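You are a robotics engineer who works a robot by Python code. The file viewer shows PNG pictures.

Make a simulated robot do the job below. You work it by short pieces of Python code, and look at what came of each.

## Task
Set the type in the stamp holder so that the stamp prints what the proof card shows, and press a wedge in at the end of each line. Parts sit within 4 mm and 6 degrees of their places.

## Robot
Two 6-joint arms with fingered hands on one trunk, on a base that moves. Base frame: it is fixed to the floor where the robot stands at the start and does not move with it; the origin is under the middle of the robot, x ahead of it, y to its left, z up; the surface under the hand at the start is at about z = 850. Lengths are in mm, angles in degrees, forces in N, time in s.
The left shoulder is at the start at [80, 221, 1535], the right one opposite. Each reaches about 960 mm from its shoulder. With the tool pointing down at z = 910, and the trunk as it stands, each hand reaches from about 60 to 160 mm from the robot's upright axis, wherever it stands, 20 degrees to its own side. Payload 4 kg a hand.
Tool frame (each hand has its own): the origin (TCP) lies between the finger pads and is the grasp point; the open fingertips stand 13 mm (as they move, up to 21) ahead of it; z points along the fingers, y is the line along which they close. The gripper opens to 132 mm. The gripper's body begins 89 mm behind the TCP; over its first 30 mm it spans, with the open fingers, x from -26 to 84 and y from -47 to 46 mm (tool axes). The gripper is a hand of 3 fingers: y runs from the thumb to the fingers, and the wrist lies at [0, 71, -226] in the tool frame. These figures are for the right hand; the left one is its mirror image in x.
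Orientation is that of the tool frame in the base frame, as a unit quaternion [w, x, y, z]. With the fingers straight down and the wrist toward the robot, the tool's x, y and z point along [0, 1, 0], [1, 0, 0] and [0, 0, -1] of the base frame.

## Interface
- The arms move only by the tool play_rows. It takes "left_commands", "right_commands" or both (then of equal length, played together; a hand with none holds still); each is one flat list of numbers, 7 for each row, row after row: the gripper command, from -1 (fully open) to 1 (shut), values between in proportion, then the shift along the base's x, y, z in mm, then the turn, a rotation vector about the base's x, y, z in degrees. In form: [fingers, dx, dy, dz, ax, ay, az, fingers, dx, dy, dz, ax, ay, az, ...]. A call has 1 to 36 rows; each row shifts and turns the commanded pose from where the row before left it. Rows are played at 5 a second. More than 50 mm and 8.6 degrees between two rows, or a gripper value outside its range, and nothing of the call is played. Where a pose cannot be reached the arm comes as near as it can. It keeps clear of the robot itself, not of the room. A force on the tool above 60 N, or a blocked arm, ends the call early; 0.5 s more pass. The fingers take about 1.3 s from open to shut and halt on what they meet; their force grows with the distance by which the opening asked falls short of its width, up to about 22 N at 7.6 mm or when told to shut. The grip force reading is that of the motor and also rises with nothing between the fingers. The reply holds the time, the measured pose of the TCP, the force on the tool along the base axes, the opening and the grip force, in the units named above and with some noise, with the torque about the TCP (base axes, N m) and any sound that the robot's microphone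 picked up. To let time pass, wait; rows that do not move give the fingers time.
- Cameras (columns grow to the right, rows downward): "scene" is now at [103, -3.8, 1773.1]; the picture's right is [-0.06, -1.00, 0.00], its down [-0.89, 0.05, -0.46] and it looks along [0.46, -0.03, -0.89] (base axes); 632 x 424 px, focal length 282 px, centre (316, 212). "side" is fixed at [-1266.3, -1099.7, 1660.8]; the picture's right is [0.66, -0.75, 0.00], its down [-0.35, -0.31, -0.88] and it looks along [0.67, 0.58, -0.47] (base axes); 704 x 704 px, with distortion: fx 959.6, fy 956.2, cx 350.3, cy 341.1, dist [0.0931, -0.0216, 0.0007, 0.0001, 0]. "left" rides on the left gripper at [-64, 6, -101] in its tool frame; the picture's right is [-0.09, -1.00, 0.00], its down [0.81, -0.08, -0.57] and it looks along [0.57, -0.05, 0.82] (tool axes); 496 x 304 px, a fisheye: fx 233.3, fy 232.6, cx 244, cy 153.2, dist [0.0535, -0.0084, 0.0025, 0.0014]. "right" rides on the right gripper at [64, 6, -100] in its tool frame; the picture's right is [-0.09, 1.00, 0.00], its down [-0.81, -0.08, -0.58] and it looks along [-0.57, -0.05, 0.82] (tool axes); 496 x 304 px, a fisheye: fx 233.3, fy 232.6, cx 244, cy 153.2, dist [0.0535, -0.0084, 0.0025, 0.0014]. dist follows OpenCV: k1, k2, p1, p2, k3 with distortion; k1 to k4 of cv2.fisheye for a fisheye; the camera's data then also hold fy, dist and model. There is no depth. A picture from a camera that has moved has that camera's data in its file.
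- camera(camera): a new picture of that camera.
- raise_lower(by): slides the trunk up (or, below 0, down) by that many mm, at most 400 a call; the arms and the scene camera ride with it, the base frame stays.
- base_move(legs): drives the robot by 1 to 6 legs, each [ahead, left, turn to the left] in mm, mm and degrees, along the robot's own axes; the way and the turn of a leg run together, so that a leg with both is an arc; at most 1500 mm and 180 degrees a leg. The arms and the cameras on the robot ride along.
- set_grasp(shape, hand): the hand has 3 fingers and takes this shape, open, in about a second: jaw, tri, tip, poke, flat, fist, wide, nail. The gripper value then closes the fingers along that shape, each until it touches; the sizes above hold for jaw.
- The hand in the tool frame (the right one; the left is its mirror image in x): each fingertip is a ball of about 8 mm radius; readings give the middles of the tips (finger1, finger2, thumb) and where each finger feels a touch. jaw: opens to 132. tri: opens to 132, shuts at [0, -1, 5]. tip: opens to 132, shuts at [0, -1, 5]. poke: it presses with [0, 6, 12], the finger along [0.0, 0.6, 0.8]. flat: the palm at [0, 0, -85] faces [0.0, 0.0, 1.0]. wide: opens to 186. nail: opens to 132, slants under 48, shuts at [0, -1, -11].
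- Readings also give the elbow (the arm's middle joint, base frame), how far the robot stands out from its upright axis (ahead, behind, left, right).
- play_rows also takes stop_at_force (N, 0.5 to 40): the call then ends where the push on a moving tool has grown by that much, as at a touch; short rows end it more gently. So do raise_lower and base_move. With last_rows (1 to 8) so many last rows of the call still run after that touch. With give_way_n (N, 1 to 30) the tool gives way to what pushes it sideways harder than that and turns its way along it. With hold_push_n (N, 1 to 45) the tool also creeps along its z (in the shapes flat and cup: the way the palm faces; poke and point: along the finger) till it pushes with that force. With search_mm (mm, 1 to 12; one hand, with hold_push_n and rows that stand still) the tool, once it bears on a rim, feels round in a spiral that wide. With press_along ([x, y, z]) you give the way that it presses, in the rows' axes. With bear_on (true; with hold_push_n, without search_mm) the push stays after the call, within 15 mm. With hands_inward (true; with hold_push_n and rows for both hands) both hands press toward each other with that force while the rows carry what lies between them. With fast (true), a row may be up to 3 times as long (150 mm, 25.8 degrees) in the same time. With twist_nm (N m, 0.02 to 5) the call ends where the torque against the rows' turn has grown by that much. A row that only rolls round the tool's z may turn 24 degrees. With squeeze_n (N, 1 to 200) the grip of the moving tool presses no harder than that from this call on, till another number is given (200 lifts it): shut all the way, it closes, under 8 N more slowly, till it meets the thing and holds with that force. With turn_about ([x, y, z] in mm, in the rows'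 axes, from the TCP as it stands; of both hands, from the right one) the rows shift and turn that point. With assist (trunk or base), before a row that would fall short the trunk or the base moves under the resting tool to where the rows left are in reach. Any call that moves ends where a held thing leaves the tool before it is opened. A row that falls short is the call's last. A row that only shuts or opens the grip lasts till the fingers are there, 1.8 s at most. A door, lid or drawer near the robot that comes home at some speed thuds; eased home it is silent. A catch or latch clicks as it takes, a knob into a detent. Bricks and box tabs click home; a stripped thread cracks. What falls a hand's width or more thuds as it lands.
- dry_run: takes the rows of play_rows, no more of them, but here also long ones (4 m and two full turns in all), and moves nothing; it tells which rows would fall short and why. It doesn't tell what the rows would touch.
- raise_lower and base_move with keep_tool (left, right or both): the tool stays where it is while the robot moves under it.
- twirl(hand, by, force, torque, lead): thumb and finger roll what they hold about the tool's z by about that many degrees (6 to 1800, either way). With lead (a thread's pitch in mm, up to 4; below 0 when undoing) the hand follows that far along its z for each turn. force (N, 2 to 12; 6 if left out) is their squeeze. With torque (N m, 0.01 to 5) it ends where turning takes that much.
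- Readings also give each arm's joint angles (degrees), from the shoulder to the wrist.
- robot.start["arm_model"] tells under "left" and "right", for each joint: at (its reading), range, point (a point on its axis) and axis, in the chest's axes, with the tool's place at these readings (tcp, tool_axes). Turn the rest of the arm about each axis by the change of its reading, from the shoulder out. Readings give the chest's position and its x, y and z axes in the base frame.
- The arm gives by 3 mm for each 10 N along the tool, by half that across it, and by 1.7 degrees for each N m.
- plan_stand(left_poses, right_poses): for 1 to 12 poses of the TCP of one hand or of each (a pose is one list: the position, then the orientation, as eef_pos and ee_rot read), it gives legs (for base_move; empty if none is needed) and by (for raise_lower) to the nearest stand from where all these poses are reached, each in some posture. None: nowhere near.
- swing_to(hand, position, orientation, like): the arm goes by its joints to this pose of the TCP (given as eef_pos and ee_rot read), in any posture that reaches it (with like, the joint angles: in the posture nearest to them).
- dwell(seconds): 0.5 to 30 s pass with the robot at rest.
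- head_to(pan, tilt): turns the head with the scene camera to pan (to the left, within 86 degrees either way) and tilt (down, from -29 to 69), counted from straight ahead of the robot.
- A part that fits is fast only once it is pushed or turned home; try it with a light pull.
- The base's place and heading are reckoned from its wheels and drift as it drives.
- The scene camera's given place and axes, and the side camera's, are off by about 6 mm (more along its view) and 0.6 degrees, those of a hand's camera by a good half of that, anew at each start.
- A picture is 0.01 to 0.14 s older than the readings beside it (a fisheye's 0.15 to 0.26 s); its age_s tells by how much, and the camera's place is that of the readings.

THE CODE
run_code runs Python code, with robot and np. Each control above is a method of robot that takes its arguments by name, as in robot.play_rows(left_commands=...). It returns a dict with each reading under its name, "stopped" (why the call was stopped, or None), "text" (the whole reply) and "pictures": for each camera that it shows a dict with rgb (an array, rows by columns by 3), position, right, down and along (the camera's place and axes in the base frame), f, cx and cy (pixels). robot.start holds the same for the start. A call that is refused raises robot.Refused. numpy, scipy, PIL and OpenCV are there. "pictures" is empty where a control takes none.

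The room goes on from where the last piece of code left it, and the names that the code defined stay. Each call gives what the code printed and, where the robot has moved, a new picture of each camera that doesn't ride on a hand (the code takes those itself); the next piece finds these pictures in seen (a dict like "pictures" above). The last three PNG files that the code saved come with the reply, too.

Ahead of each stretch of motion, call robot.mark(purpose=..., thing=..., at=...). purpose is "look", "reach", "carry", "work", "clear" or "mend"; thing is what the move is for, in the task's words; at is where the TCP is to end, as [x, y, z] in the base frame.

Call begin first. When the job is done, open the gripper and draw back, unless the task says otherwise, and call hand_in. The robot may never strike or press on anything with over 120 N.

Request:
begin()

```text
The code runs in /workdir/runs/start0.
time: 0.0
left_eef_pos: [727.7, 220.7, 1004.0]
left_ee_rot: [0.174, 0.686, 0.685, 0.175]
left_contact_force: [0.5, 0.3, -0.4]
left_moment: [0.02, 0.0, 0.02]
left_grip_width: 131.6
left_grasp_force: 0.0
left_shape: jaw
left_fingertips: [[-11.8, 74.0, 5.5], [11.5, 74.1, 4.7], [0.7, -74.8, 4.2]]
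left_joint angles: [0.0, 36.6, 0.0, 56.7, 0.0, -104.6, 0.0]
left_elbow: [331.5, 222.0, 1257.3]
right_eef_pos: [653.4, -194.8, 985.0]
right_ee_rot: [0.0, 0.707, 0.707, 0.0]
right_contact_force: [0.7, -0.3, -0.1]
right_moment: [-0.04, 0.02, 0.0]
right_grip_width: 131.9
right_grasp_force: 0.0
right_shape: jaw
right_fingertips: [[12.2, 73.9, 5.1], [-12.7, 74.4, 5.0], [0.2, -74.8, 4.3]]
right_joint angles: [-2.3, 51.7, 0.0, 24.4, 1.6, -115.9, 2.5]
right_elbow: [397.6, -209.0, 1335.5]
trunk travel left (down, up): [-788.0, 52.0]
robot x, y, heading: [0.6, -0.9, -0.1]
stands out: [807.0, 290.0, 293.0, 295.0]
chest position: [7.0, -0.3, 1534.9]
chest axes: [[1.0, 0.0, -0.0038], [0.0, 1.0, -0.0001], [0.0038, 0.0001, 1.0]]
head pan, tilt: [-3.4, 62.7]
at 0 s; pictures: scene, side
```

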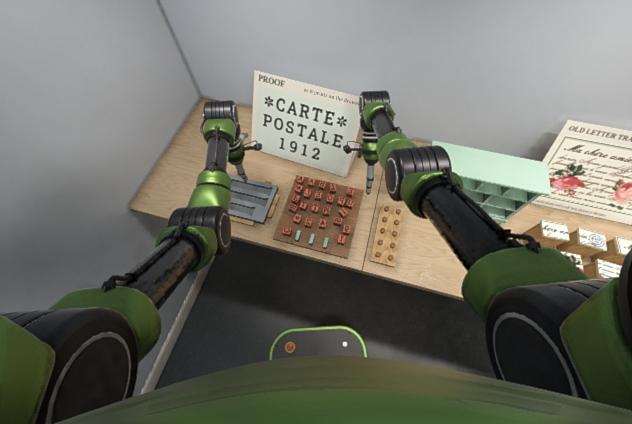

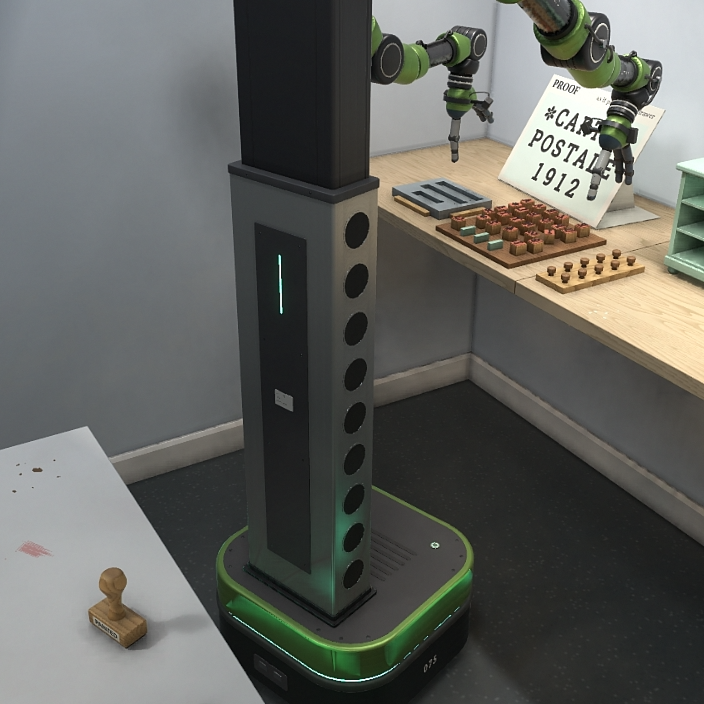

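```python
from PIL import Image
import cv2, json
print(robot.start.keys())
print(robot.start['arm_model'])
P={}
for c in ['scene','side','left','right']:
    r=robot.camera(camera=c)
    P[c]=r['pictures'][c]
    print(c,{k:v for k,v in P[c].items() if k!='rgb'})
def save(a,name,s=1,box=None):
    im=Image.fromarray(a)
    if box: im=im.crop(box)
    im=im.resize((int(im.width*s),int(im.height*s)),Image.LANCZOS)
    im.save(name)
save(P['scene']['rgb'],'a.png',5,(200,60,420,280))
save(P['left']['rgb'],'l.png',2.5)
save(P['right']['rgb'],'r.png',2.5)
```

```text
dict_keys(['stopped', 'text', 'time', 'left_eef_pos', 'left_ee_rot', 'left_contact_force', 'left_moment', 'left_grip_width', 'left_grasp_force', 'left_shape', 'left_fingertips', 'left_joint angles', 'left_elbow', 'right_eef_pos', 'right_ee_rot', 'right_contact_force', 'right_moment', 'right_grip_width', 'right_grasp_force', 'right_shape', 'right_fingertips', 'right_joint angles', 'right_elbow', 'trunk travel left (down, up)', 'robot x, y, heading', 'stands out', 'chest position', 'chest axes', 'head pan, tilt', 'pictures', 'arm_model'])
{'left': {'at': [0.0, 36.63, 0.0, 56.73, -0.01, -104.56, -0.03], 'range': [[-107.0, 107.0], [-66.0, 124.0], [0.0, 0.0], [2.0, 147.0], [-164.0, 164.0], [-115.0, 115.0], [-172.0, 172.0]], 'point': [[73.7, 220.7, 104.1], [74.1, 220.7, 0.4], [141.6, 220.7, -89.6], [329.4, 220.7, -276.8], [441.0, 220.7, -307.9], [673.1, 220.7, -293.4], [659.8, 220.7, -362.1]], 'axis': [[-0.0038, -0.0001, 1.0], [-0.0001, -1.0, -0.0001], [0.0, 0.0, 0.0], [-0.0001, -1.0, -0.0001], [-0.998, 0.0001, -0.0625], [0.0, -1.0, -0.0002], [0.1904, -0.0002, 0.9817]], 'slides': [False, False, False, False, False, False, False], 'tcp': [720.7, 220.7, -524.9], 'tool_axes': [[0.0006, 1.0, 0.0001], [0.8744, -0.0006, 0.4852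], [0.4852, -0.0002, -0.8744]]}, 'right': {'at': [-2.32, 51.71, 0.0, 24.4, 1.65, -115.95, 2.5], 'range': [[-107.0, 107.0], [-66.0, 124.0], [0.0, 0.0], [2.0, 147.0], [-164.0, 164.0], [-115.0, 115.0], [-172.0, 172.0]], 'point': [[73.7, -220.9, 104.0], [74.1, -220.9, 0.4], [162.6, -217.4, -69.0], [392.4, -208.1, -200.9], [489.7, -204.1, -263.7], [715.5, -195.0, -318.6], [670.9, -195.0, -372.5]], 'axis': [[0.0038, 0.0001, -1.0], [0.0404, -0.9992, 0.0001], [0.0, 0.0, 0.0], [0.0404, -0.9992, 0.0001], [0.9709, 0.0393, -0.2363], [0.0336, -0.999, -0.0278], [-0.6381, 0.0, -0.7699]], 'slides': [False, False, False, False, False, False, False], 'tcp': [646.2, -195.0, -544.7], 'tool_axes': [[-0.0001, 1.0, 0.0], [1.0, 0.0001, 0.0061], [0.0061, 0.0, -1.0]]}}
scene {'position': array([ 103. ,   -3.8, 1773.1]), 'right': array([-5.980e-02, -9.982e-01,  3.000e-04]), 'down': array([-0.8885,  0.0531, -0.4559]), 'along': array([ 0.455 , -0.0275, -0.89  ]), 'f': 282.0, 'cx': 316.0, 'cy': 212.0, 'age_s': 0.043}
side {'position': array([-1266.3, -1099.7,  1660.8]), 'right': array([ 0.6569, -0.754 ,  0.    ]), 'down': array([-0.3517, -0.3064, -0.8845]), 'along': array([ 0.6669,  0.581 , -0.4665]), 'f': 959.6, 'cx': 350.3, 'cy': 341.1, 'fy': 956.2, 'dist': array([ 0.0931, -0.0216,  0.0007,  0.0001,  0.    ]), 'model': 'radial', 'age_s': 0.042}
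left {'position': array([ 685.1,  156.9, 1095.3]), 'right': array([-0.874 , -0.0922, -0.4771]), 'down': array([-0.3421,  0.814 ,  0.4694]), 'along': array([ 0.3452,  0.5735, -0.743 ]), 'f': 233.3, 'cx': 244.0, 'cy': 153.2, 'fy': 232.6, 'dist': array([ 0.0535, -0.0084,  0.0025,  0.0014]), 'model': 'fisheye', 'age_s': 0.238}
right {'position': array([ 661.4, -130.8, 1084.9]), 'right': array([ 0.9958, -0.0916, -0.002 ]), 'down': array([-0.0738, -0.8149,  0.575 ]), 'along': array([-0.0543, -0.5724, -0.8182]), 'f': 233.3, 'cx': 244.0, 'cy': 153.2, 'fy': 232.6, 'dist': array([ 0.0535, -0.0084,  0.0025,  0.0014]), 'model': 'fisheye', 'age_s': 0.189}
at 0 s; pictures: a.png, l.png, r.png
```

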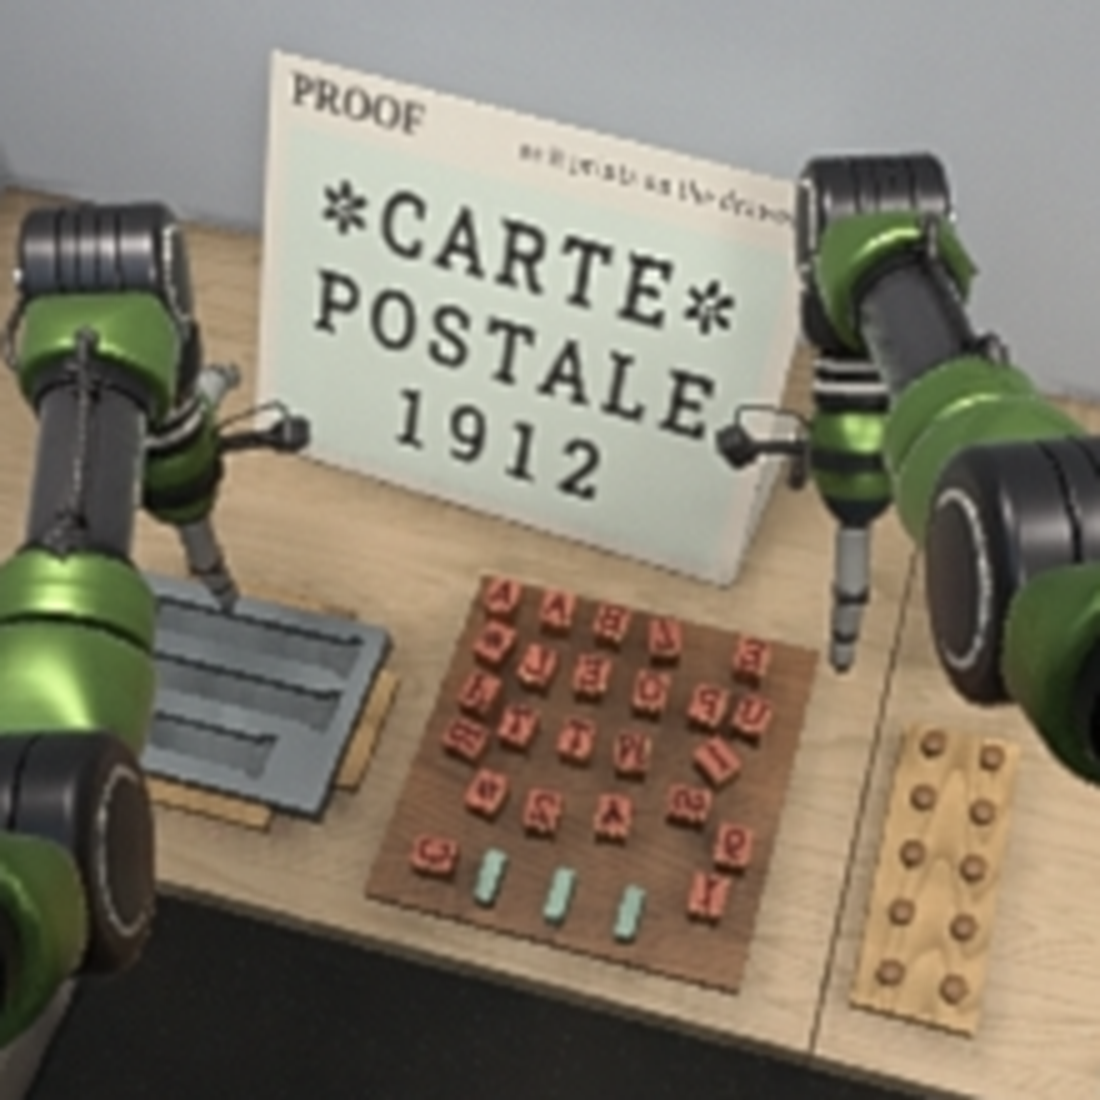

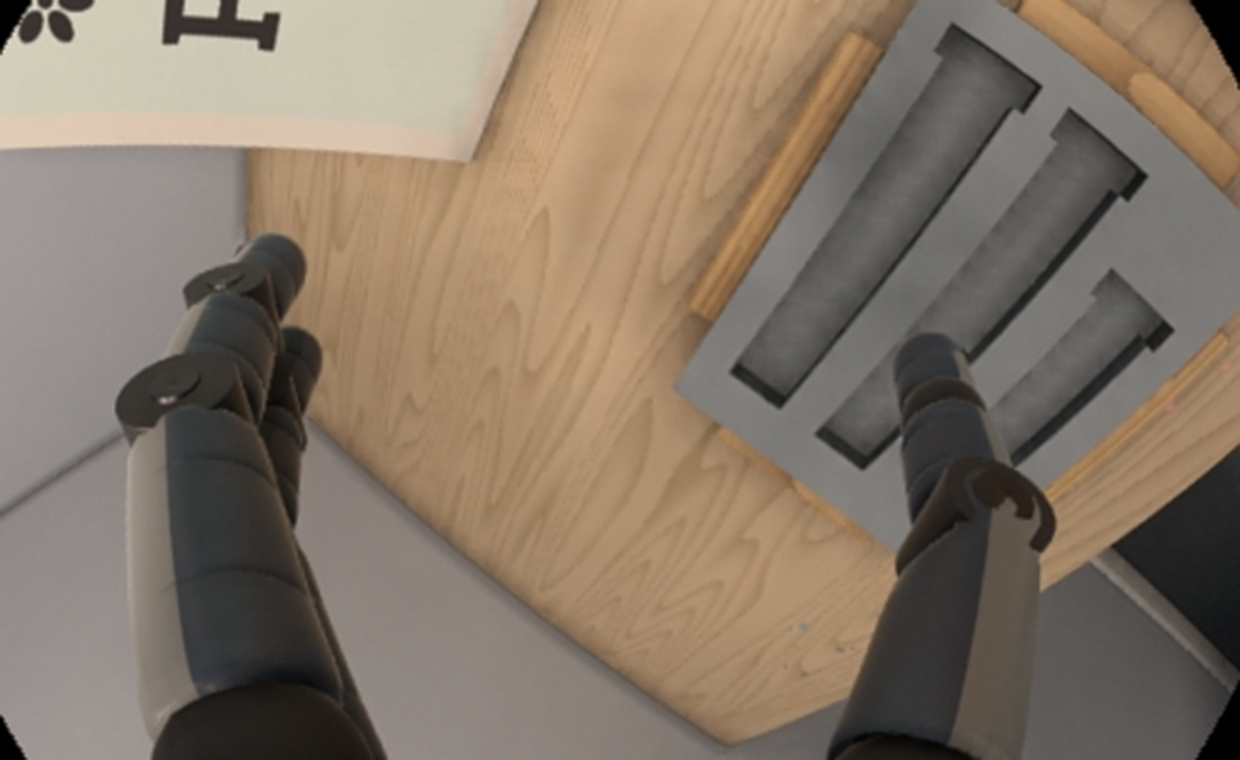

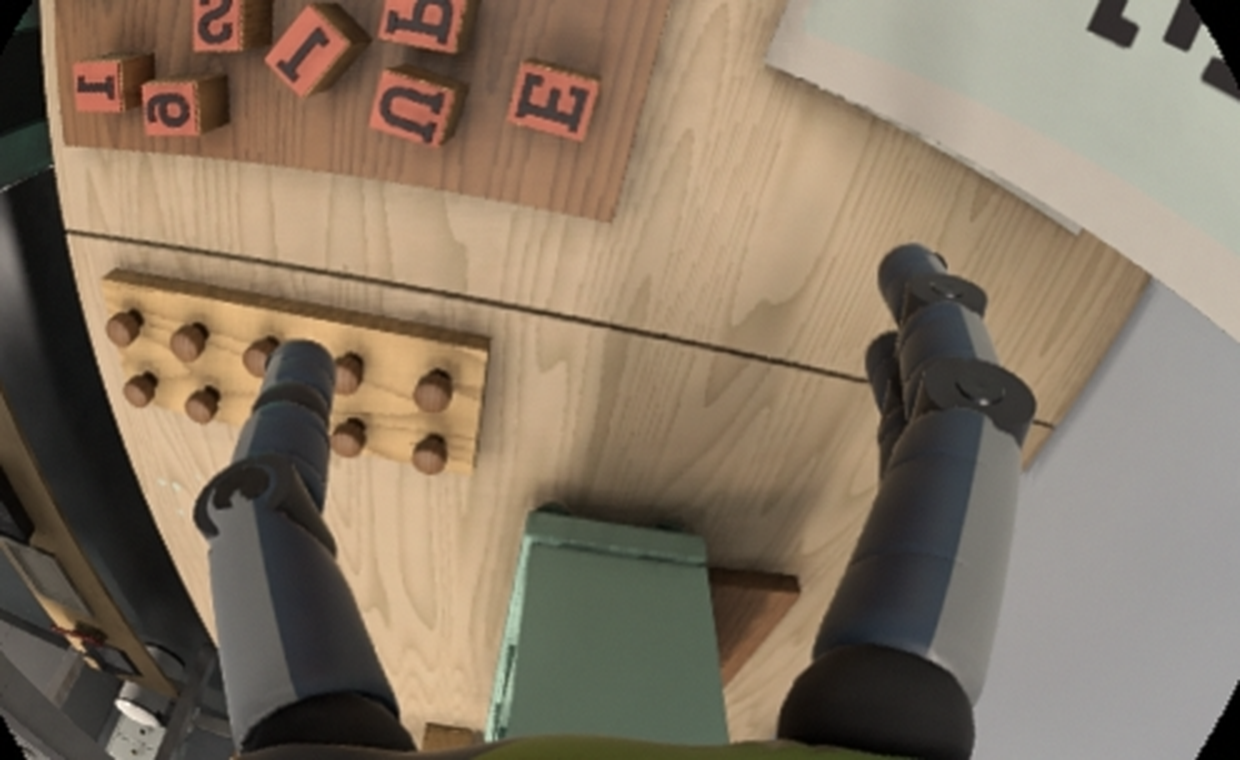

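```python
def proj(p,X):
    X=np.asarray(X,float); d=X-p['position']
    x=d@p['right']; y=d@p['down']; z=d@p['along']
    fy=p.get('fy',p['f']); m=p.get('model')
    if m=='fisheye':
        r=np.hypot(x,y); th=np.arctan2(r,z); k=p['dist']
        td=th*(1+k[0]*th**2+k[1]*th**4+k[2]*th**6+k[3]*th**8)
        s=td/np.maximum(r,1e-9); a=x*s; b=y*s
    else:
        a=x/z;b=y/z
        if m=='radial':
            k1,k2,p1,p2,k3=p['dist']; r2=a*a+b*b; g=1+k1*r2+k2*r2**2+k3*r2**3
            a,b=a*g+2*p1*a*b+p2*(r2+2*a*a), b*g+p1*(r2+2*b*b)+2*p2*a*b
    return np.stack([p['f']*a+p['cx'],fy*b+p['cy']],-1)
def ray(p,uv):
    uv=np.asarray(uv,float).reshape(-1,1,2)
    K=np.array([[p['f'],0,p['cx']],[0,p.get('fy',p['f']),p['cy']],[0,0,1]])
    m=p.get('model')
    if m=='fisheye':
        a=(uv[:,0,0]-p['cx'])/p['f']; b=(uv[:,0,1]-p['cy'])/p['fy']; td=np.hypot(a,b); th=td.copy(); k=p['dist']
        for _ in range(20): th=td/(1+k[0]*th**2+k[1]*th**4+k[2]*th**6+k[3]*th**8)
        s=np.sin(th)/np.maximum(td,1e-9); v=np.stack([a*s,b*s,np.cos(th)],-1)
    else:
        n=cv2.undistortPoints(uv,K,np.array(p['dist']) if m else None)[:,0]
        v=np.c_[n,np.ones(len(n))]
    d=v[:,:1]*p['right']+v[:,1:2]*p['down']+v[:,2:]*p['along']
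    return d/np.linalg.norm(d,axis=1,keepdims=True)
def onz(p,uv,z):
    d=ray(p,uv); t=(z-p['position'][2])/d[:,2]
    return p['position']+d*t[:,None]
def ortho(p,z,x0,x1,y0,y1,s=3,grid=0,name=None):
    # up = +x, left = +y
    H=int((x1-x0)*s);W=int((y1-y0)*s)
    xs=x1-(np.arange(H)+.5)/s; ys=y1-(np.arange(W)+.5)/s
    X=np.stack([np.repeat(xs[:,None],W,1),np.repeat(ys[None],H,0),np.full((H,W),z)],-1)
    uv=proj(p,X).astype(np.float32)
    im=cv2.remap(p['rgb'],uv[...,0],uv[...,1],cv2.INTER_CUBIC)
    if grid:
        for x in range(int(np.ceil(x0/grid))*grid,int(x1),grid):
            r=int((x1-x)*s); cv2.line(im,(0,r),(12,r),(255,255,0),1); cv2.putText(im,str(x),(14,r+4),0,.4,(255,255,0),1)
            for y in range(int(np.ceil(y0/grid))*grid,int(y1),grid):
                cv2.drawMarker(im,(int((y1-y)*s),r),(0,255,255),cv2.MARKER_CROSS,5,1)
        for y in range(int(np.ceil(y0/grid))*grid,int(y1),grid):
            c=int((y1-y)*s); cv2.putText(im,str(y),(c-12,12),0,.4,(255,255,0),1)
    if name: Image.fromarray(im).save(name)
    return im
ortho(P['scene'],865,420,800,-260,340,2,50,'a.png')
ortho(P['left'],865,500,740,100,340,4,20,'l.png')
save(P['side']['rgb'],'s.png',4.5,(380,150,660,310))
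```

```text
at 0 s; pictures: a.png, l.png, s.png
```

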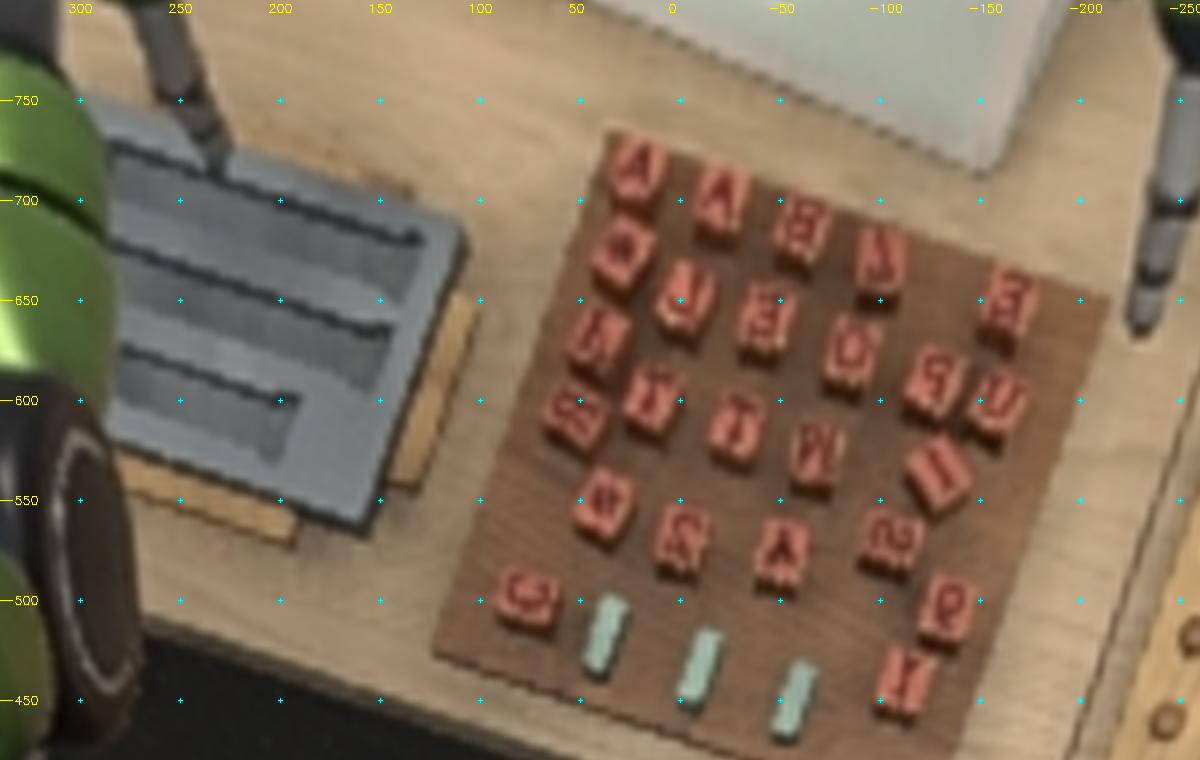

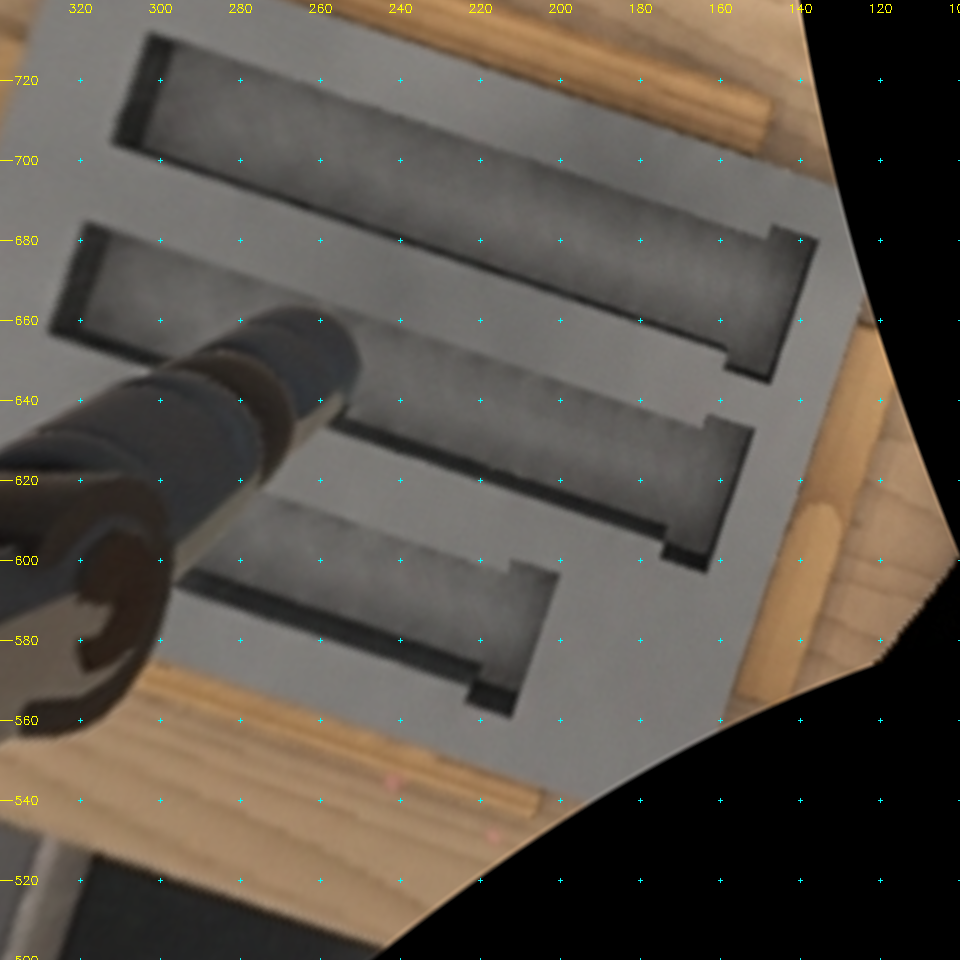

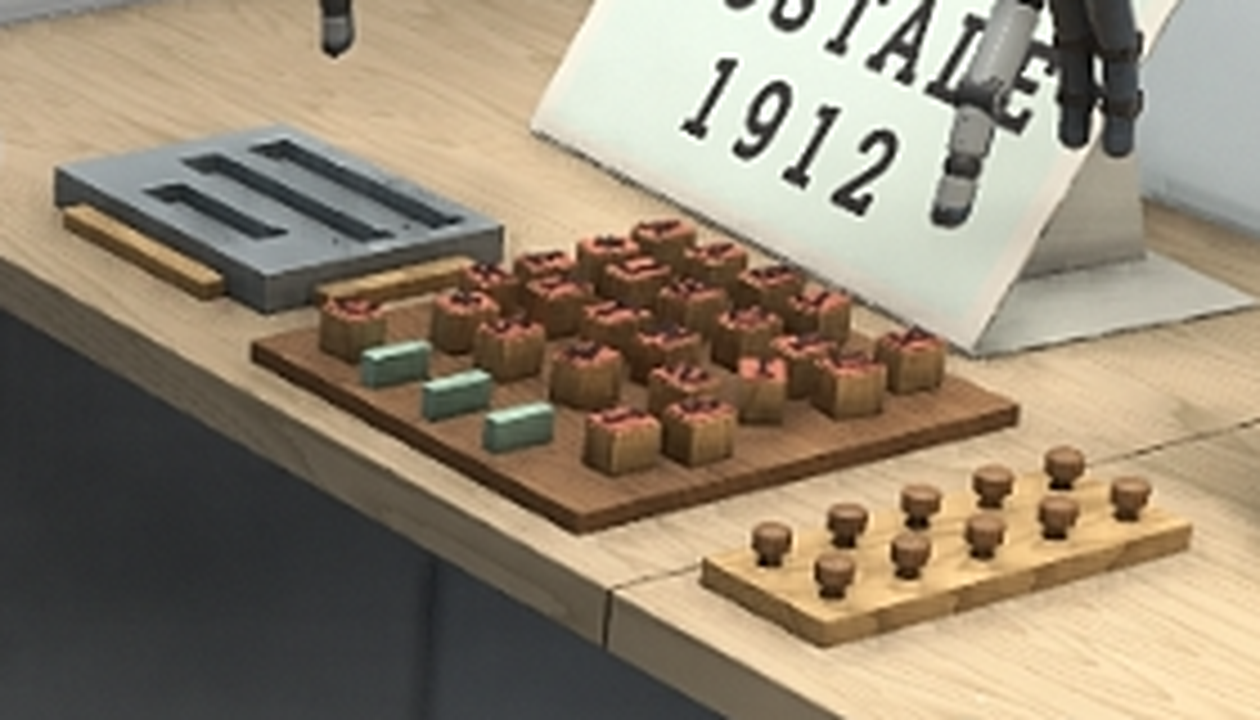

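```python
from scipy.spatial.transform import Rotation as Rot
from scipy.optimize import least_squares
AM=robot.start['arm_model']
def q2R(q): return Rot.from_quat([q[1],q[2],q[3],q[0]]).as_matrix()
def R2q(R):
    q=Rot.from_matrix(R).as_quat(); return [q[3],q[0],q[1],q[2]]
def fk(h,q):
    m=AM[h]; R=np.eye(3); t=np.zeros(3)
    for i in range(7):
        if i==2: continue
        a=np.array(m['axis'][i]); a=a/np.linalg.norm(a); p=np.array(m['point'][i])
        Ri=cv2.Rodrigues(a*np.radians(q[i]-m['at'][i]))[0]
        t=t+R@(p-Ri@p); R=R@Ri
    return R@np.array(m['tcp'])+t, R@np.array(m['tool_axes']).T
S0=robot.start
print(fk('left',S0['left_joint angles']), q2R(S0['left_ee_rot']))
def Rdown(yaw):
    c,s=np.cos(np.radians(yaw)),np.sin(np.radians(yaw))
    y=np.array([c,s,0]); z=np.array([0,0,-1.]); return np.c_[np.cross(y,z),y,z]
IDX=[0,1,3,4,5,6]
def ik_all(h,p,R,chest):
    # analytic-ish: numeric from several seeds, unbounded
    pc=np.array(p)-chest; out=[]
    def f(x):
        q=np.zeros(7); q[IDX]=x; a,b=fk(h,q)
        return np.r_[a-pc,200*cv2.Rodrigues(b@R.T)[0].ravel()]
    for s in ([0,30,60,0,-70,0],[0,30,60,30,-60,120],[0,30,60,-30,-60,-120]):
        r=least_squares(f,s,method='lm',max_nfev=300)
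        if r.cost<1:
            x=(r.x+180)%360-180
            if x[2]<0: continue
            if x[4]>0: x=np.r_[x[:3],x[3]+180,-x[4],x[5]+180]; x=(x+180)%360-180
            return x
    return None
def margin(h,x):
    if x is None: return -99
    rg=np.array(AM[h]['range'])[IDX]; return np.min(np.minimum(x-rg[:,0],rg[:,1]-x))
for dz in (0,-100,-200,-300):
    ch=np.array([7,0,1535+dz])
    for nm,p in (('holdL',[710,295,880]),('holdR',[580,220,880]),('trayFL',[700,20,880]),('trayFR',[640,-160,880]),('trayNR',[450,-110,880]),('trayNL',[490,75,880])):
        print(dz,nm,[int(margin('left',ik_all('left',p,Rdown(y-17),ch))) for y in range(-180,180,30)])
```

```text
(array([ 720.13313683,  220.70678066, -525.47627528]), array([[ 9.68101865e-05,  8.75245663e-01,  4.83673239e-01],
       [ 1.00000018e+00, -1.23879963e-04, -2.08734657e-05],
       [ 2.54454638e-05,  4.83673210e-01, -8.75245473e-01]])) [[ 0.00102126  0.87828588  0.47813479]
 [ 0.999998   -0.00171876  0.00102126]
 [ 0.00171876  0.47813279 -0.87828588]]
0 holdL [26, 5, 15, -99, -99, -99, -99, -99, -99, -99, -99, -99]
0 holdR [18, 12, 51, 36, 20, 10, 7, 7, 10, 19, 34, 52]
0 trayFL [-5, -99, -99, -99, -99, -99, -99, -99, -99, -99, -99, -99]
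0 trayFR [-99, -99, -99, -99, -99, -99, -99, -99, -99, -99, -99, -99]
0 trayNR [30, 47, 29, 15, 7, 5, 6, 12, 24, 41, 42, 0]
0 trayNL [-3, 39, 39, 21, 6, -2, -5, -1, 9, 24, 42, 32]
-100 holdL [24, 0, 39, 40, -99, -99, -99, -99, -99, -99, 29, 46]
-100 holdR [13, 8, 39, 23, 6, -7, -15, -15, -8, 4, 20, 37]
-100 trayFL [-6, 34, 36, -99, -99, -99, -99, -99, -99, -99, 37, 32]
-100 trayFR [18, 28, -99, -99, -99, -99, -99, -99, -99, -99, 32, 11]
-100 trayNR [22, 33, 16, 0, -11, -16, -14, -4, 10, 27, 33, -1]
-100 trayNL [-4, 31, 26, 8, -7, -19, -23, -17, -5, 11, 29, 25]
-200 holdL [18, 0, 31, 26, 12, 4, -99, -99, -99, 6, 18, 32]
-200 holdR [9, 5, 26, 11, -5, -20, -30, -31, -22, -7, 9, 24]
-200 trayFL [-6, 27, 31, 17, -99, -99, -99, -99, -99, 18, 32, 25]
-200 trayFR [12, 40, 28, -99, -99, -99, -99, -99, -99, 30, 41, 7]
-200 trayNR [17, 20, 4, -11, -25, -32, -29, -16, -1, 15, 26, -2]
-200 trayNL [-5, 24, 13, -3, -19, -33, -38, -31, -17, 0, 16, 19]
-300 holdL [14, -1, 26, 15, 1, -10, -17, -18, -15, -6, 7, 20]
-300 holdR [6, 2, 12, 0, -14, -30, -43, -44, -32, -16, -1, 11]
-300 trayFL [-6, 22, 19, 6, -5, -99, -99, -99, -4, 7, 20, 20]
-300 trayFR [9, 28, 16, 6, -99, -99, -99, -99, 7, 18, 30, 4]
-300 trayNR [12, 7, -5, -21, -36, -46, -41, -26, -10, 3, 14, -3]
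-300 trayNL [-5, 11, 0, -13, -29, -44, -53, -42, -26, -10, 3, 13]
at 0 s; pictures: none, as the robot has not moved
```

```python
def grab(c,n=4):
    ps=[robot.camera(camera=c)['pictures'][c] for _ in range(n)]
    p=dict(ps[-1]); p['rgb']=np.clip(np.mean([q['rgb'].astype(float) for q in ps],0)+.5,0,255).astype(np.uint8)
    for k in ('position','right','down','along'): p[k]=np.mean([q[k] for q in ps],0)
    return p
for c in ['scene','side','left','right']: P[c]=grab(c,6)
ortho(P['right'],882,420,720,-200,-60,4,20,'r.png')
ortho(P['scene'],882,420,760,-200,120,3.3,0,'a.png')
save(P['side']['rgb'],'s.png',7,(430,190,615,275))
```

```text
at 0 s; pictures: r.png, a.png, s.png
```

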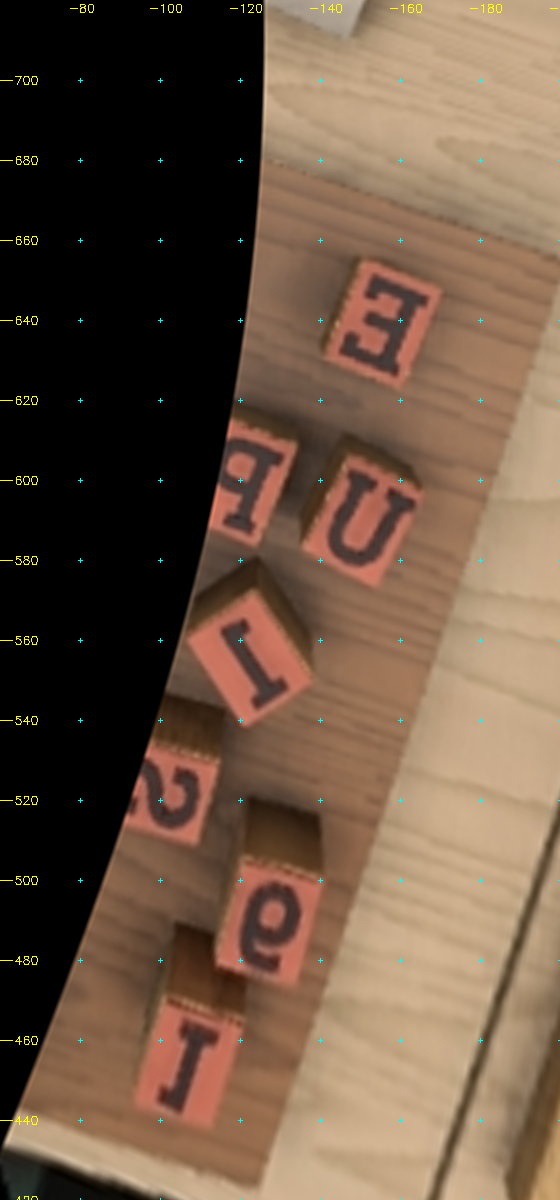

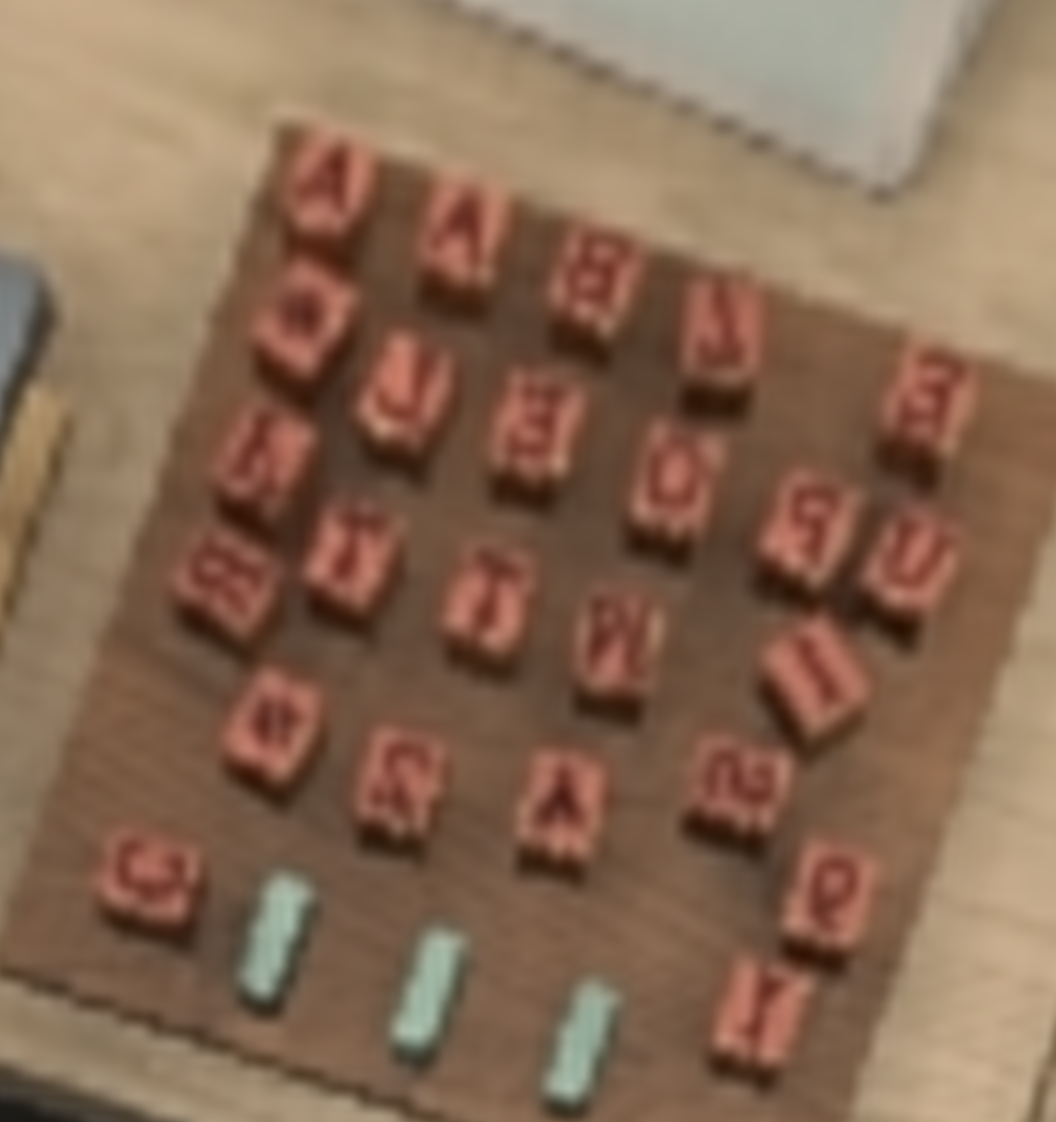

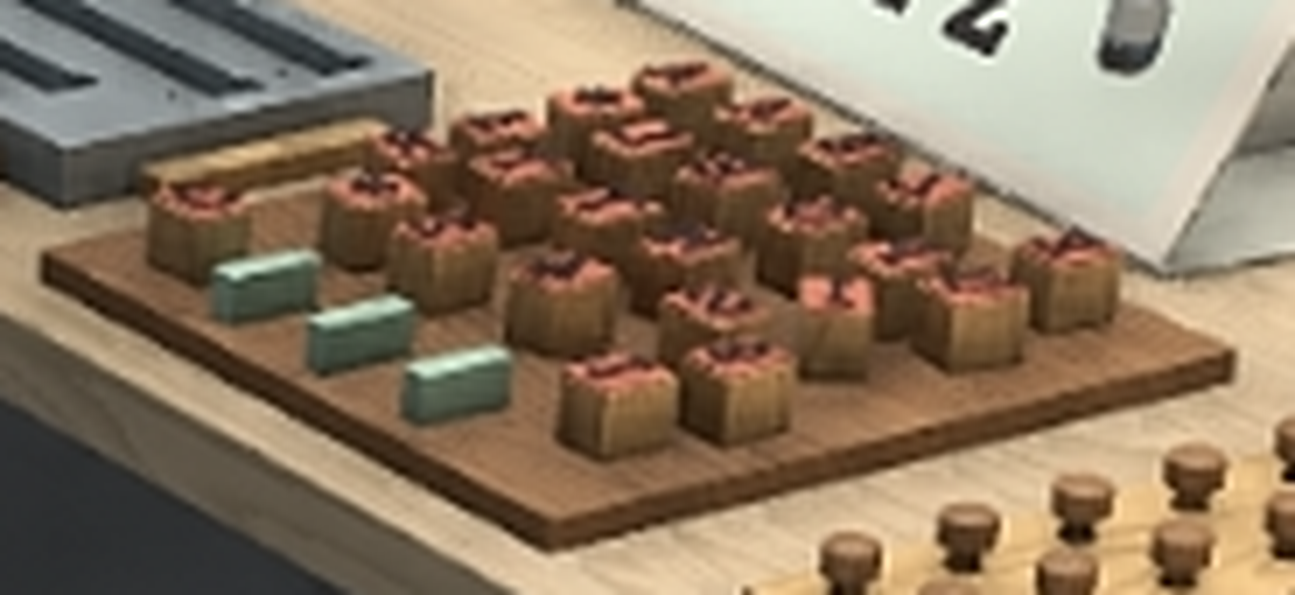

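```python
def mkik(h):
    m=AM[h]; pt=np.array(m['point']); ax=np.array(m['axis']); at=np.array(m['at'])
    T0=np.array(m['tool_axes']).T; W0=pt[5]; wt=T0.T@(W0-np.array(m['tcp']))
    S=pt[1]; E=pt[3]
    az0=np.arctan2(W0[1]-S[1],W0[0]-S[0]); e=np.array([np.cos(az0),np.sin(az0),0])
    u=np.array([(E-S)@e,(E-S)[2]]); v=np.array([(W0-E)@e,(W0-E)[2]])
    L1,L2=np.linalg.norm(u),np.linalg.norm(v); a1=np.arctan2(u[1],u[0]); a2=np.arctan2(v[1],v[0])
    sg=np.sign(ax[0][2]); 
    def rod(a,t): return cv2.Rodrigues(a/np.linalg.norm(a)*t)[0]
    def ik(p,R,chest):
        W=np.array(p)+R@wt-chest; d=W-S; az=np.arctan2(d[1],d[0]); r=np.hypot(d[0],d[1]); D=np.hypot(r,d[2])
        c=(D*D-L1*L1-L2*L2)/(2*L1*L2)
        if abs(c)>1: return None
        el=np.arccos(c); b1=np.arctan2(d[2],r)-np.arctan2(L2*np.sin(el),L1+L2*np.cos(el))
        d1=sg*(az-az0); d2=b1-a1; d4=el-(a2-a1)
        Ra=rod(ax[0],d1)@rod(ax[1],d2)@rod(ax[3],d4)
        M=Ra.T@R@T0.T
        a5=ax[4]/np.linalg.norm(ax[4]); a6=ax[5]/np.linalg.norm(ax[5]); a7=ax[6]/np.linalg.norm(ax[6])
        t=M@a7
        ang=np.degrees(np.arccos(np.clip(a5@t,-1,1))); ang0=np.degrees(np.arccos(a5@a7))
        d6=np.radians(-(ang-ang0)); w=rod(a6,d6)@a7
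        def sa(a,b,n):
            a=a-n*(a@n); b=b-n*(b@n); return np.arctan2(np.cross(a,b)@n,a@b)
        d5=sa(w,t,a5); N=(rod(a5,d5)@rod(a6,d6)).T@M
        d7=sa(a6,N@a6,a7)
        x=at[IDX]+np.degrees([d1,d2,d4,d5,d6,d7]); return (x+180)%360-180
    return ik,(L1,L2,wt)
ikR,info=mkik('right'); ikL,_=mkik('left'); print(info)
x=ikR([600,100,900],Rdown(150),np.array([7,0,1400])); q=np.zeros(7); q[IDX]=x; print(x,fk('right',q))
poses=[([712,292,880],163),([670,160,880],163),([665,308,880],163),([620,172,880],163),([600,295,880],163),([578,220,880],163),
 ([705,20,880],163),([690,-20,880],163),([640,-160,880],163),([600,-122,880],155),([455,-107,880],168),([492,-127,880],172),([545,40,880],155),([525,-100,880],80),([495,72,880],85),([450,-55,870],163),([480,35,870],163),([555,-122,880],123),([660,-100,880],175)]
res=[]
for bx in range(-50,151,25):
  for by in range(-50,301,25):
    for dz in range(-250,51,25):
        ch=np.array([7+bx,by,1535+dz]); ms=[]
        for p,y in poses:
            x=ikR(p,Rdown(y),ch)
            ms.append(margin('right',x))
            if ms[-1]<-5: break
        res.append((min(ms),bx,by,dz,len(ms)))
res.sort(reverse=True)
for r in res[:25]: print(r)
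print([r for r in res if r[1]==0 and r[2]==0][:5])
```

```text
(np.float64(376.8294271767514), np.float64(344.1199023398074), array([-6.9300000e-03,  7.0679210e+01, -2.2567727e+02]))
[ -37.90302644   32.85063027   66.38232432  -36.7003808   -83.5094364
 -113.05667115] (array([ 593.26686595,   99.447576  , -500.3602027 ]), array([[-4.99998123e-01, -8.66042606e-01,  1.38383515e-06],
       [-8.66026493e-01,  5.00007425e-01,  7.36007183e-07],
       [-7.19303313e-07, -8.30435691e-07, -1.00001860e+00]]))
(np.float64(-1.080523568155968), 125, 225, 50, 19)
(np.float64(-1.2986696207248656), 150, 300, 50, 19)
(np.float64(-1.6037487790779323), 125, 225, 25, 19)
(np.float64(-1.7732743270879041), 150, 300, 25, 19)
(np.float64(-2.028430124236479), 125, 225, 0, 19)
(np.float64(-2.136345377948487), 75, 275, 25, 19)
(np.float64(-2.1677035067820043), 150, 300, 0, 19)
(np.float64(-2.387416187255326), 125, 225, -25, 19)
(np.float64(-2.5069694294779765), 150, 300, -25, 19)
(np.float64(-2.5504159679061047), 75, 275, 0, 19)
(np.float64(-2.7004972676745638), 125, 225, -50, 19)
(np.float64(-2.7866186973558627), 150, 250, 50, 19)
(np.float64(-2.8069366796441955), 150, 300, -50, 19)
(np.float64(-2.8977141731314475), 75, 275, -25, 19)
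(np.float64(-2.920682999732918), 150, 225, 50, 19)
(np.float64(-2.9804744665997873), 125, 225, -75, 19)
(np.float64(-3.0782953333364276), 150, 300, -75, 19)
(np.float64(-3.1691060154536785), 150, 250, 25, 19)
(np.float64(-3.1838083497490857), 125, 250, 50, 19)
(np.float64(-3.198797154047128), 75, 275, -50, 19)
(np.float64(-3.322974060137284), 150, 225, 25, 19)
(np.float64(-3.328625395199765), 150, 300, -100, 19)
(np.float64(-3.3749704482470406), 100, 225, 25, 19)
(np.float64(-3.466736510378297), 75, 275, -75, 19)
(np.float64(-3.489242924450707), 150, 250, 0, 19)
[(-99, 0, 0, 50, 1), (-99, 0, 0, 25, 1), (-99, 0, 0, 0, 1), (-99, 0, 0, -25, 1), (-99, 0, 0, -50, 1)]
at 0 s; pictures: none, as the robot has not moved
```

```python
def lim(h,x):
    if x is None: return 'far'
    rg=np.array(AM[h]['range'])[IDX]; m=np.minimum(x-rg[:,0],rg[:,1]-x); i=np.argmin(m); return f'J{IDX[i]+1}:{m[i]:.0f}'
for bx,by in ((0,0),(50,100),(75,150),(100,175),(125,225)):
    print('stand',bx,by)
    for dz in (0,-100,-200,-300):
        ch=np.array([7+bx,by,1535+dz])
        print(dz,' '.join(lim('right',ikR(p,Rdown(y),ch)).ljust(6) for p,y in poses))
print('left')
for bx,by in ((0,0),(0,-150),(0,-300)):
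    print('stand',bx,by)
    for dz in (0,-100,-200,-300):
        ch=np.array([7+bx,by,1535+dz])
        print(dz,' '.join(lim('left',ikL(p,Rdown(y),ch)).ljust(6) for p,y in poses))
```

```text
stand 0 0
0 far    far    far    far    far    far    far    far    J7:29  J7:45  J7:36  J7:24  J6:50  J6:12  J6:13  J7:51  J6:51  J6:38  J7:21 
-100 far    far    far    J4:32  far    J4:29  J4:39  J7:39  J7:22  J7:35  J7:28  J7:18  J6:36  J6:-3  J6:-5  J6:39  J6:37  J6:25  J7:14 
-200 far    J4:40  far    J6:37  far    J6:34  J7:36  J7:31  J7:17  J7:28  J7:21  J7:13  J6:23  J6:-14 J6:-18 J6:25  J6:23  J6:13  J7:10 
-300 far    J6:32  far    J6:25  J4:27  J6:23  J7:30  J7:26  J7:12  J6:17  J6:11  J7:8   J6:11  J6:-24 J6:-29 J6:9   J6:10  J6:1   J7:7  
stand 50 100
0 far    J4:34  far    J4:50  far    J4:50  J7:42  J7:35  J7:12  J7:30  J7:17  J7:4   J6:50  J6:14  J6:5   J7:38  J7:51  J6:43  J7:4  
-100 far    J6:47  far    J6:42  J6:43  J6:38  J7:31  J7:26  J7:8   J7:23  J7:12  J7:1   J6:36  J6:1   J6:-9  J4:28  J4:37  J6:29  J7:1  
-200 J4:30  J6:34  J6:39  J6:29  J6:29  J6:25  J7:25  J7:21  J7:5   J7:17  J7:8   J7:-0  J6:22  J6:-11 J6:-21 J4:14  J4:24  J6:16  J7:-0 
-300 J6:33  J6:22  J6:27  J6:17  J6:18  J6:13  J7:20  J7:16  J7:3   J7:12  J4:2   J7:-2  J6:8   J6:-21 J6:-31 J4:4   J6:8   J6:3   J7:-2 
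stand 75 150
0 far    J7:53  far    J7:54  J4:44  J6:50  J7:34  J7:27  J7:3   J7:21  J7:1   J7:-5  J7:49  J6:17  J6:5   J7:28  J7:46  J6:47  J7:-5 
-100 J4:36  J7:42  J6:46  J6:40  J6:38  J6:36  J7:25  J7:20  J7:0   J7:15  J7:-1  J7:-6  J6:38  J6:4   J6:-8  J7:21  J4:31  J6:33  J7:-6 
-200 J6:38  J6:31  J6:32  J6:27  J6:25  J6:23  J7:20  J7:15  J7:-1  J7:11  J7:-2  J7:-6  J6:23  J6:-8  J6:-21 J4:9   J4:17  J6:19  J7:-6 
-300 J6:26  J6:18  J6:21  J6:14  J6:14  J6:11  J7:15  J7:11  J7:-3  J7:7   J7:-4  J7:-7  J6:8   J6:-18 J6:-30 J4:-2  J4:7   J6:4   J7:-7 
stand 100 175
0 far    J7:49  J4:34  J7:52  J6:50  J6:49  J7:30  J7:23  J7:-3  J7:15  J7:-7  J7:4   J7:47  J6:19  J6:5   J7:21  J7:44  J6:49  J7:-6 
-100 J6:48  J7:39  J6:42  J6:39  J6:35  J6:35  J7:22  J7:17  J7:-4  J7:11  J7:-7  J7:1   J4:34  J6:6   J6:-8  J7:15  J4:27  J6:35  J7:-6 
-200 J6:34  J6:29  J6:29  J6:25  J6:23  J6:21  J7:17  J7:13  J7:-5  J7:7   J7:-7  J7:-1  J4:21  J6:-6  J6:-20 J4:6   J4:12  J6:20  J7:-6 
-300 J6:22  J6:16  J6:17  J6:12  J6:11  J6:8   J7:12  J7:9   J7:-6  J7:4   J7:-7  J7:-3  J6:7   J6:-17 J6:-30 J4:-6  J4:2   J6:5   J7:-7 
stand 125 225
0 J4:45  J7:43  J6:54  J7:47  J6:48  J6:49  J7:21  J7:14  J7:-2  J7:4   J7:15  J7:21  J7:40  J6:24  J6:8   J7:-1  J7:34  J7:46  J7:5  
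-100 J6:44  J7:34  J6:39  J7:38  J6:34  J6:35  J7:16  J7:10  J7:-3  J7:1   J7:10  J7:15  J4:29  J6:12  J6:-5  J7:-2  J4:22  J4:34  J7:2  
-200 J6:30  J7:27  J6:26  J6:25  J6:21  J6:21  J7:11  J7:7   J7:-4  J7:-0  J4:5   J7:10  J4:15  J6:-1  J6:-18 J7:-4  J4:7   J4:21  J7:0  
-300 J6:18  J6:14  J6:14  J6:11  J6:8   J6:7   J7:8   J7:4   J7:-5  J7:-2  J4:-6  J4:0   J4:6   J6:-13 J6:-28 J4:-9  J4:-4  J6:7   J7:-2 
left
stand 0 0
0 J4:25  J7:12  J7:34  J7:11  J7:31  J7:19  far    far    far    J7:8   J7:36  J7:41  J7:-2  J6:46  J6:32  J7:23  J7:5   J7:28  far   
-100 J7:24  J7:7   J7:25  J7:7   J7:23  J7:13  J7:-7  J7:-1  J7:18  J7:4   J7:28  J7:32  J7:-3  J6:32  J6:19  J7:17  J7:2   J7:20  J7:27 
-200 J7:18  J7:4   J7:19  J7:4   J7:18  J7:9   J7:-7  J7:-3  J7:13  J7:2   J7:22  J7:25  J7:-4  J6:19  J6:7   J7:13  J7:0   J7:15  J7:20 
-300 J7:14  J7:2   J7:15  J7:2   J7:13  J7:6   J7:-7  J7:-3  J7:10  J7:0   J7:16  J6:19  J7:-5  J6:8   J6:-5  J7:8   J7:-1  J7:11  J7:16 
stand 0 -150
0 far    J7:35  J4:17  J7:35  J7:52  J7:42  J7:16  J7:8   J7:2   J7:-0  J7:13  J7:20  J7:25  J6:32  J6:19  J7:-5  J7:12  J7:43  J7:13 
-100 J4:40  J7:25  J7:43  J7:27  J7:41  J7:33  J7:9   J7:4   J7:-1  J7:-2  J7:9   J7:14  J7:18  J6:18  J6:6   J7:-6  J7:8   J7:34  J7:7  
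-200 J7:34  J7:20  J7:35  J7:21  J6:32  J7:26  J7:6   J7:2   J7:-2  J7:-3  J7:6   J7:10  J7:14  J6:7   J6:-6  J7:-6  J7:5   J7:27  J7:5  
-300 J7:28  J7:15  J6:26  J7:16  J6:19  J6:17  J7:4   J7:-0  J7:-3  J7:-4  J7:3   J7:6   J7:9   J6:-4  J6:-16 J7:-6  J7:2   J6:16  J7:3  
stand 0 -300
0 far    far    far    J4:42  far    J4:46  J4:27  J7:32  J7:7   J7:24  J7:5   J7:-6  J7:48  J6:19  J6:11  J7:26  J7:41  J6:48  J7:-3 
-100 far    J7:43  far    J7:44  J4:47  J6:43  J7:27  J7:22  J7:4   J7:17  J7:2   J7:-6  J7:38  J6:6   J6:-4  J7:19  J7:33  J6:34  J7:-4 
-200 far    J7:35  J4:40  J6:33  J6:33  J6:30  J7:21  J7:17  J7:1   J7:13  J7:0   J7:-7  J6:27  J6:-5  J6:-15 J7:14  J7:25  J6:21  J7:-5 
-300 J4:39  J6:26  J6:32  J6:21  J6:22  J6:18  J7:17  J7:13  J7:-0  J7:9   J7:-2  J7:-7  J6:12  J6:-15 J6:-25 J7:9   J6:12  J6:8   J7:-5
at 0 s; pictures: none, as the robot has not moved
```

```python
def tri(ps,uvs):
    A=np.zeros((3,3));b=np.zeros(3)
    for p,uv in zip(ps,uvs):
        d=ray(p,uv)[0]; M=np.eye(3)-np.outer(d,d); A+=M; b+=M@p['position']
    X=np.linalg.solve(A,b); return X,[np.round(proj(p,X)-uv,1) for p,uv in zip(ps,uvs)]
np.set_printoptions(precision=2,suppress=True,linewidth=170)
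print(onz(P['scene'],[(130,207),(203,97),(363,271),(462,298),(347,176),(252,148)],850))
print('wall floor',onz(P['scene'],[(143,392),(195,275)],0))
print('left cam table corners',onz(P['left'],[(730/2.5,745/2.5),(310/2.5,420/2.5),(470/2.5,160/2.5)],850))
print('card TL',tri([P['scene'],P['side']],[(254.5,70),(553,75)]))
print('board NR',tri([P['scene'],P['side']],[(348,258),(430+547/7,190+522/7)]))
print('board FR',tri([P['scene'],P['side'],P['right']],[(363.5,190),(430+1237/7,190+350/7),(612/2.5,220/2.5)]))
print('holder FL',tri([P['left'],P['side']],[(675/2.5,387/2.5),(380+285/4.5,150+124/4.5)]))
print('holder NR',tri([P['scene'],P['side']],[(200+320/5,60+812/5),(380+268/4.5,150+277/4.5)]))
print('holder FR',tri([P['scene'],P['side']],[(200+388/5,60+628/5),(380+503/4.5,150+226/4.5)]))
save(P['scene']['rgb'],'a.png',2)
save(P['scene']['rgb'],'b.png',10,(290,75,370,120))
save(P['side']['rgb'],'s.png',7,(540,70,680,130))
```

```text
[[ 636.9   655.41  850.  ]
 [1205.8   456.09  850.  ]
 [ 345.77 -175.01  850.  ]
 [ 240.34 -477.61  850.  ]
 [ 726.55 -163.62  850.  ]
 [ 889.52  215.64  850.  ]]
wall floor [[-10.25 925.04   0.  ]
 [607.35 733.82   0.  ]]
left cam table corners [[ 636.69  688.33  850.  ]
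 [1130.78  532.3   850.  ]
 [ 898.6   237.08  850.  ]]
card TL (array([1007.4 ,  168.27, 1107.86]), [array([-2.3,  3.3]), array([ 5. , -2.9])])
board NR (array([ 384.74, -121.04,  852.98]), [array([-2.4,  2.3]), array([ 5.2, -1.3])])
board FR (array([ 651.51, -209.87,  851.91]), [array([-2.2,  1.5]), array([ 5.6, -1.5]), array([-2.9, -1. ])])
holder FL (array([760.16, 334.8 , 850.68]), [array([0.1, 1.6]), array([0.7, 0.5])])
holder NR (array([529.18, 164.5 , 862.92]), [array([-2.7,  2.4]), array([ 5.2, -0.7])])
holder FR (array([679.38, 116.18, 863.86]), [array([-2.4,  2.3]), array([ 5.1, -1.3])])
at 0 s; pictures: a.png, b.png, s.png
```

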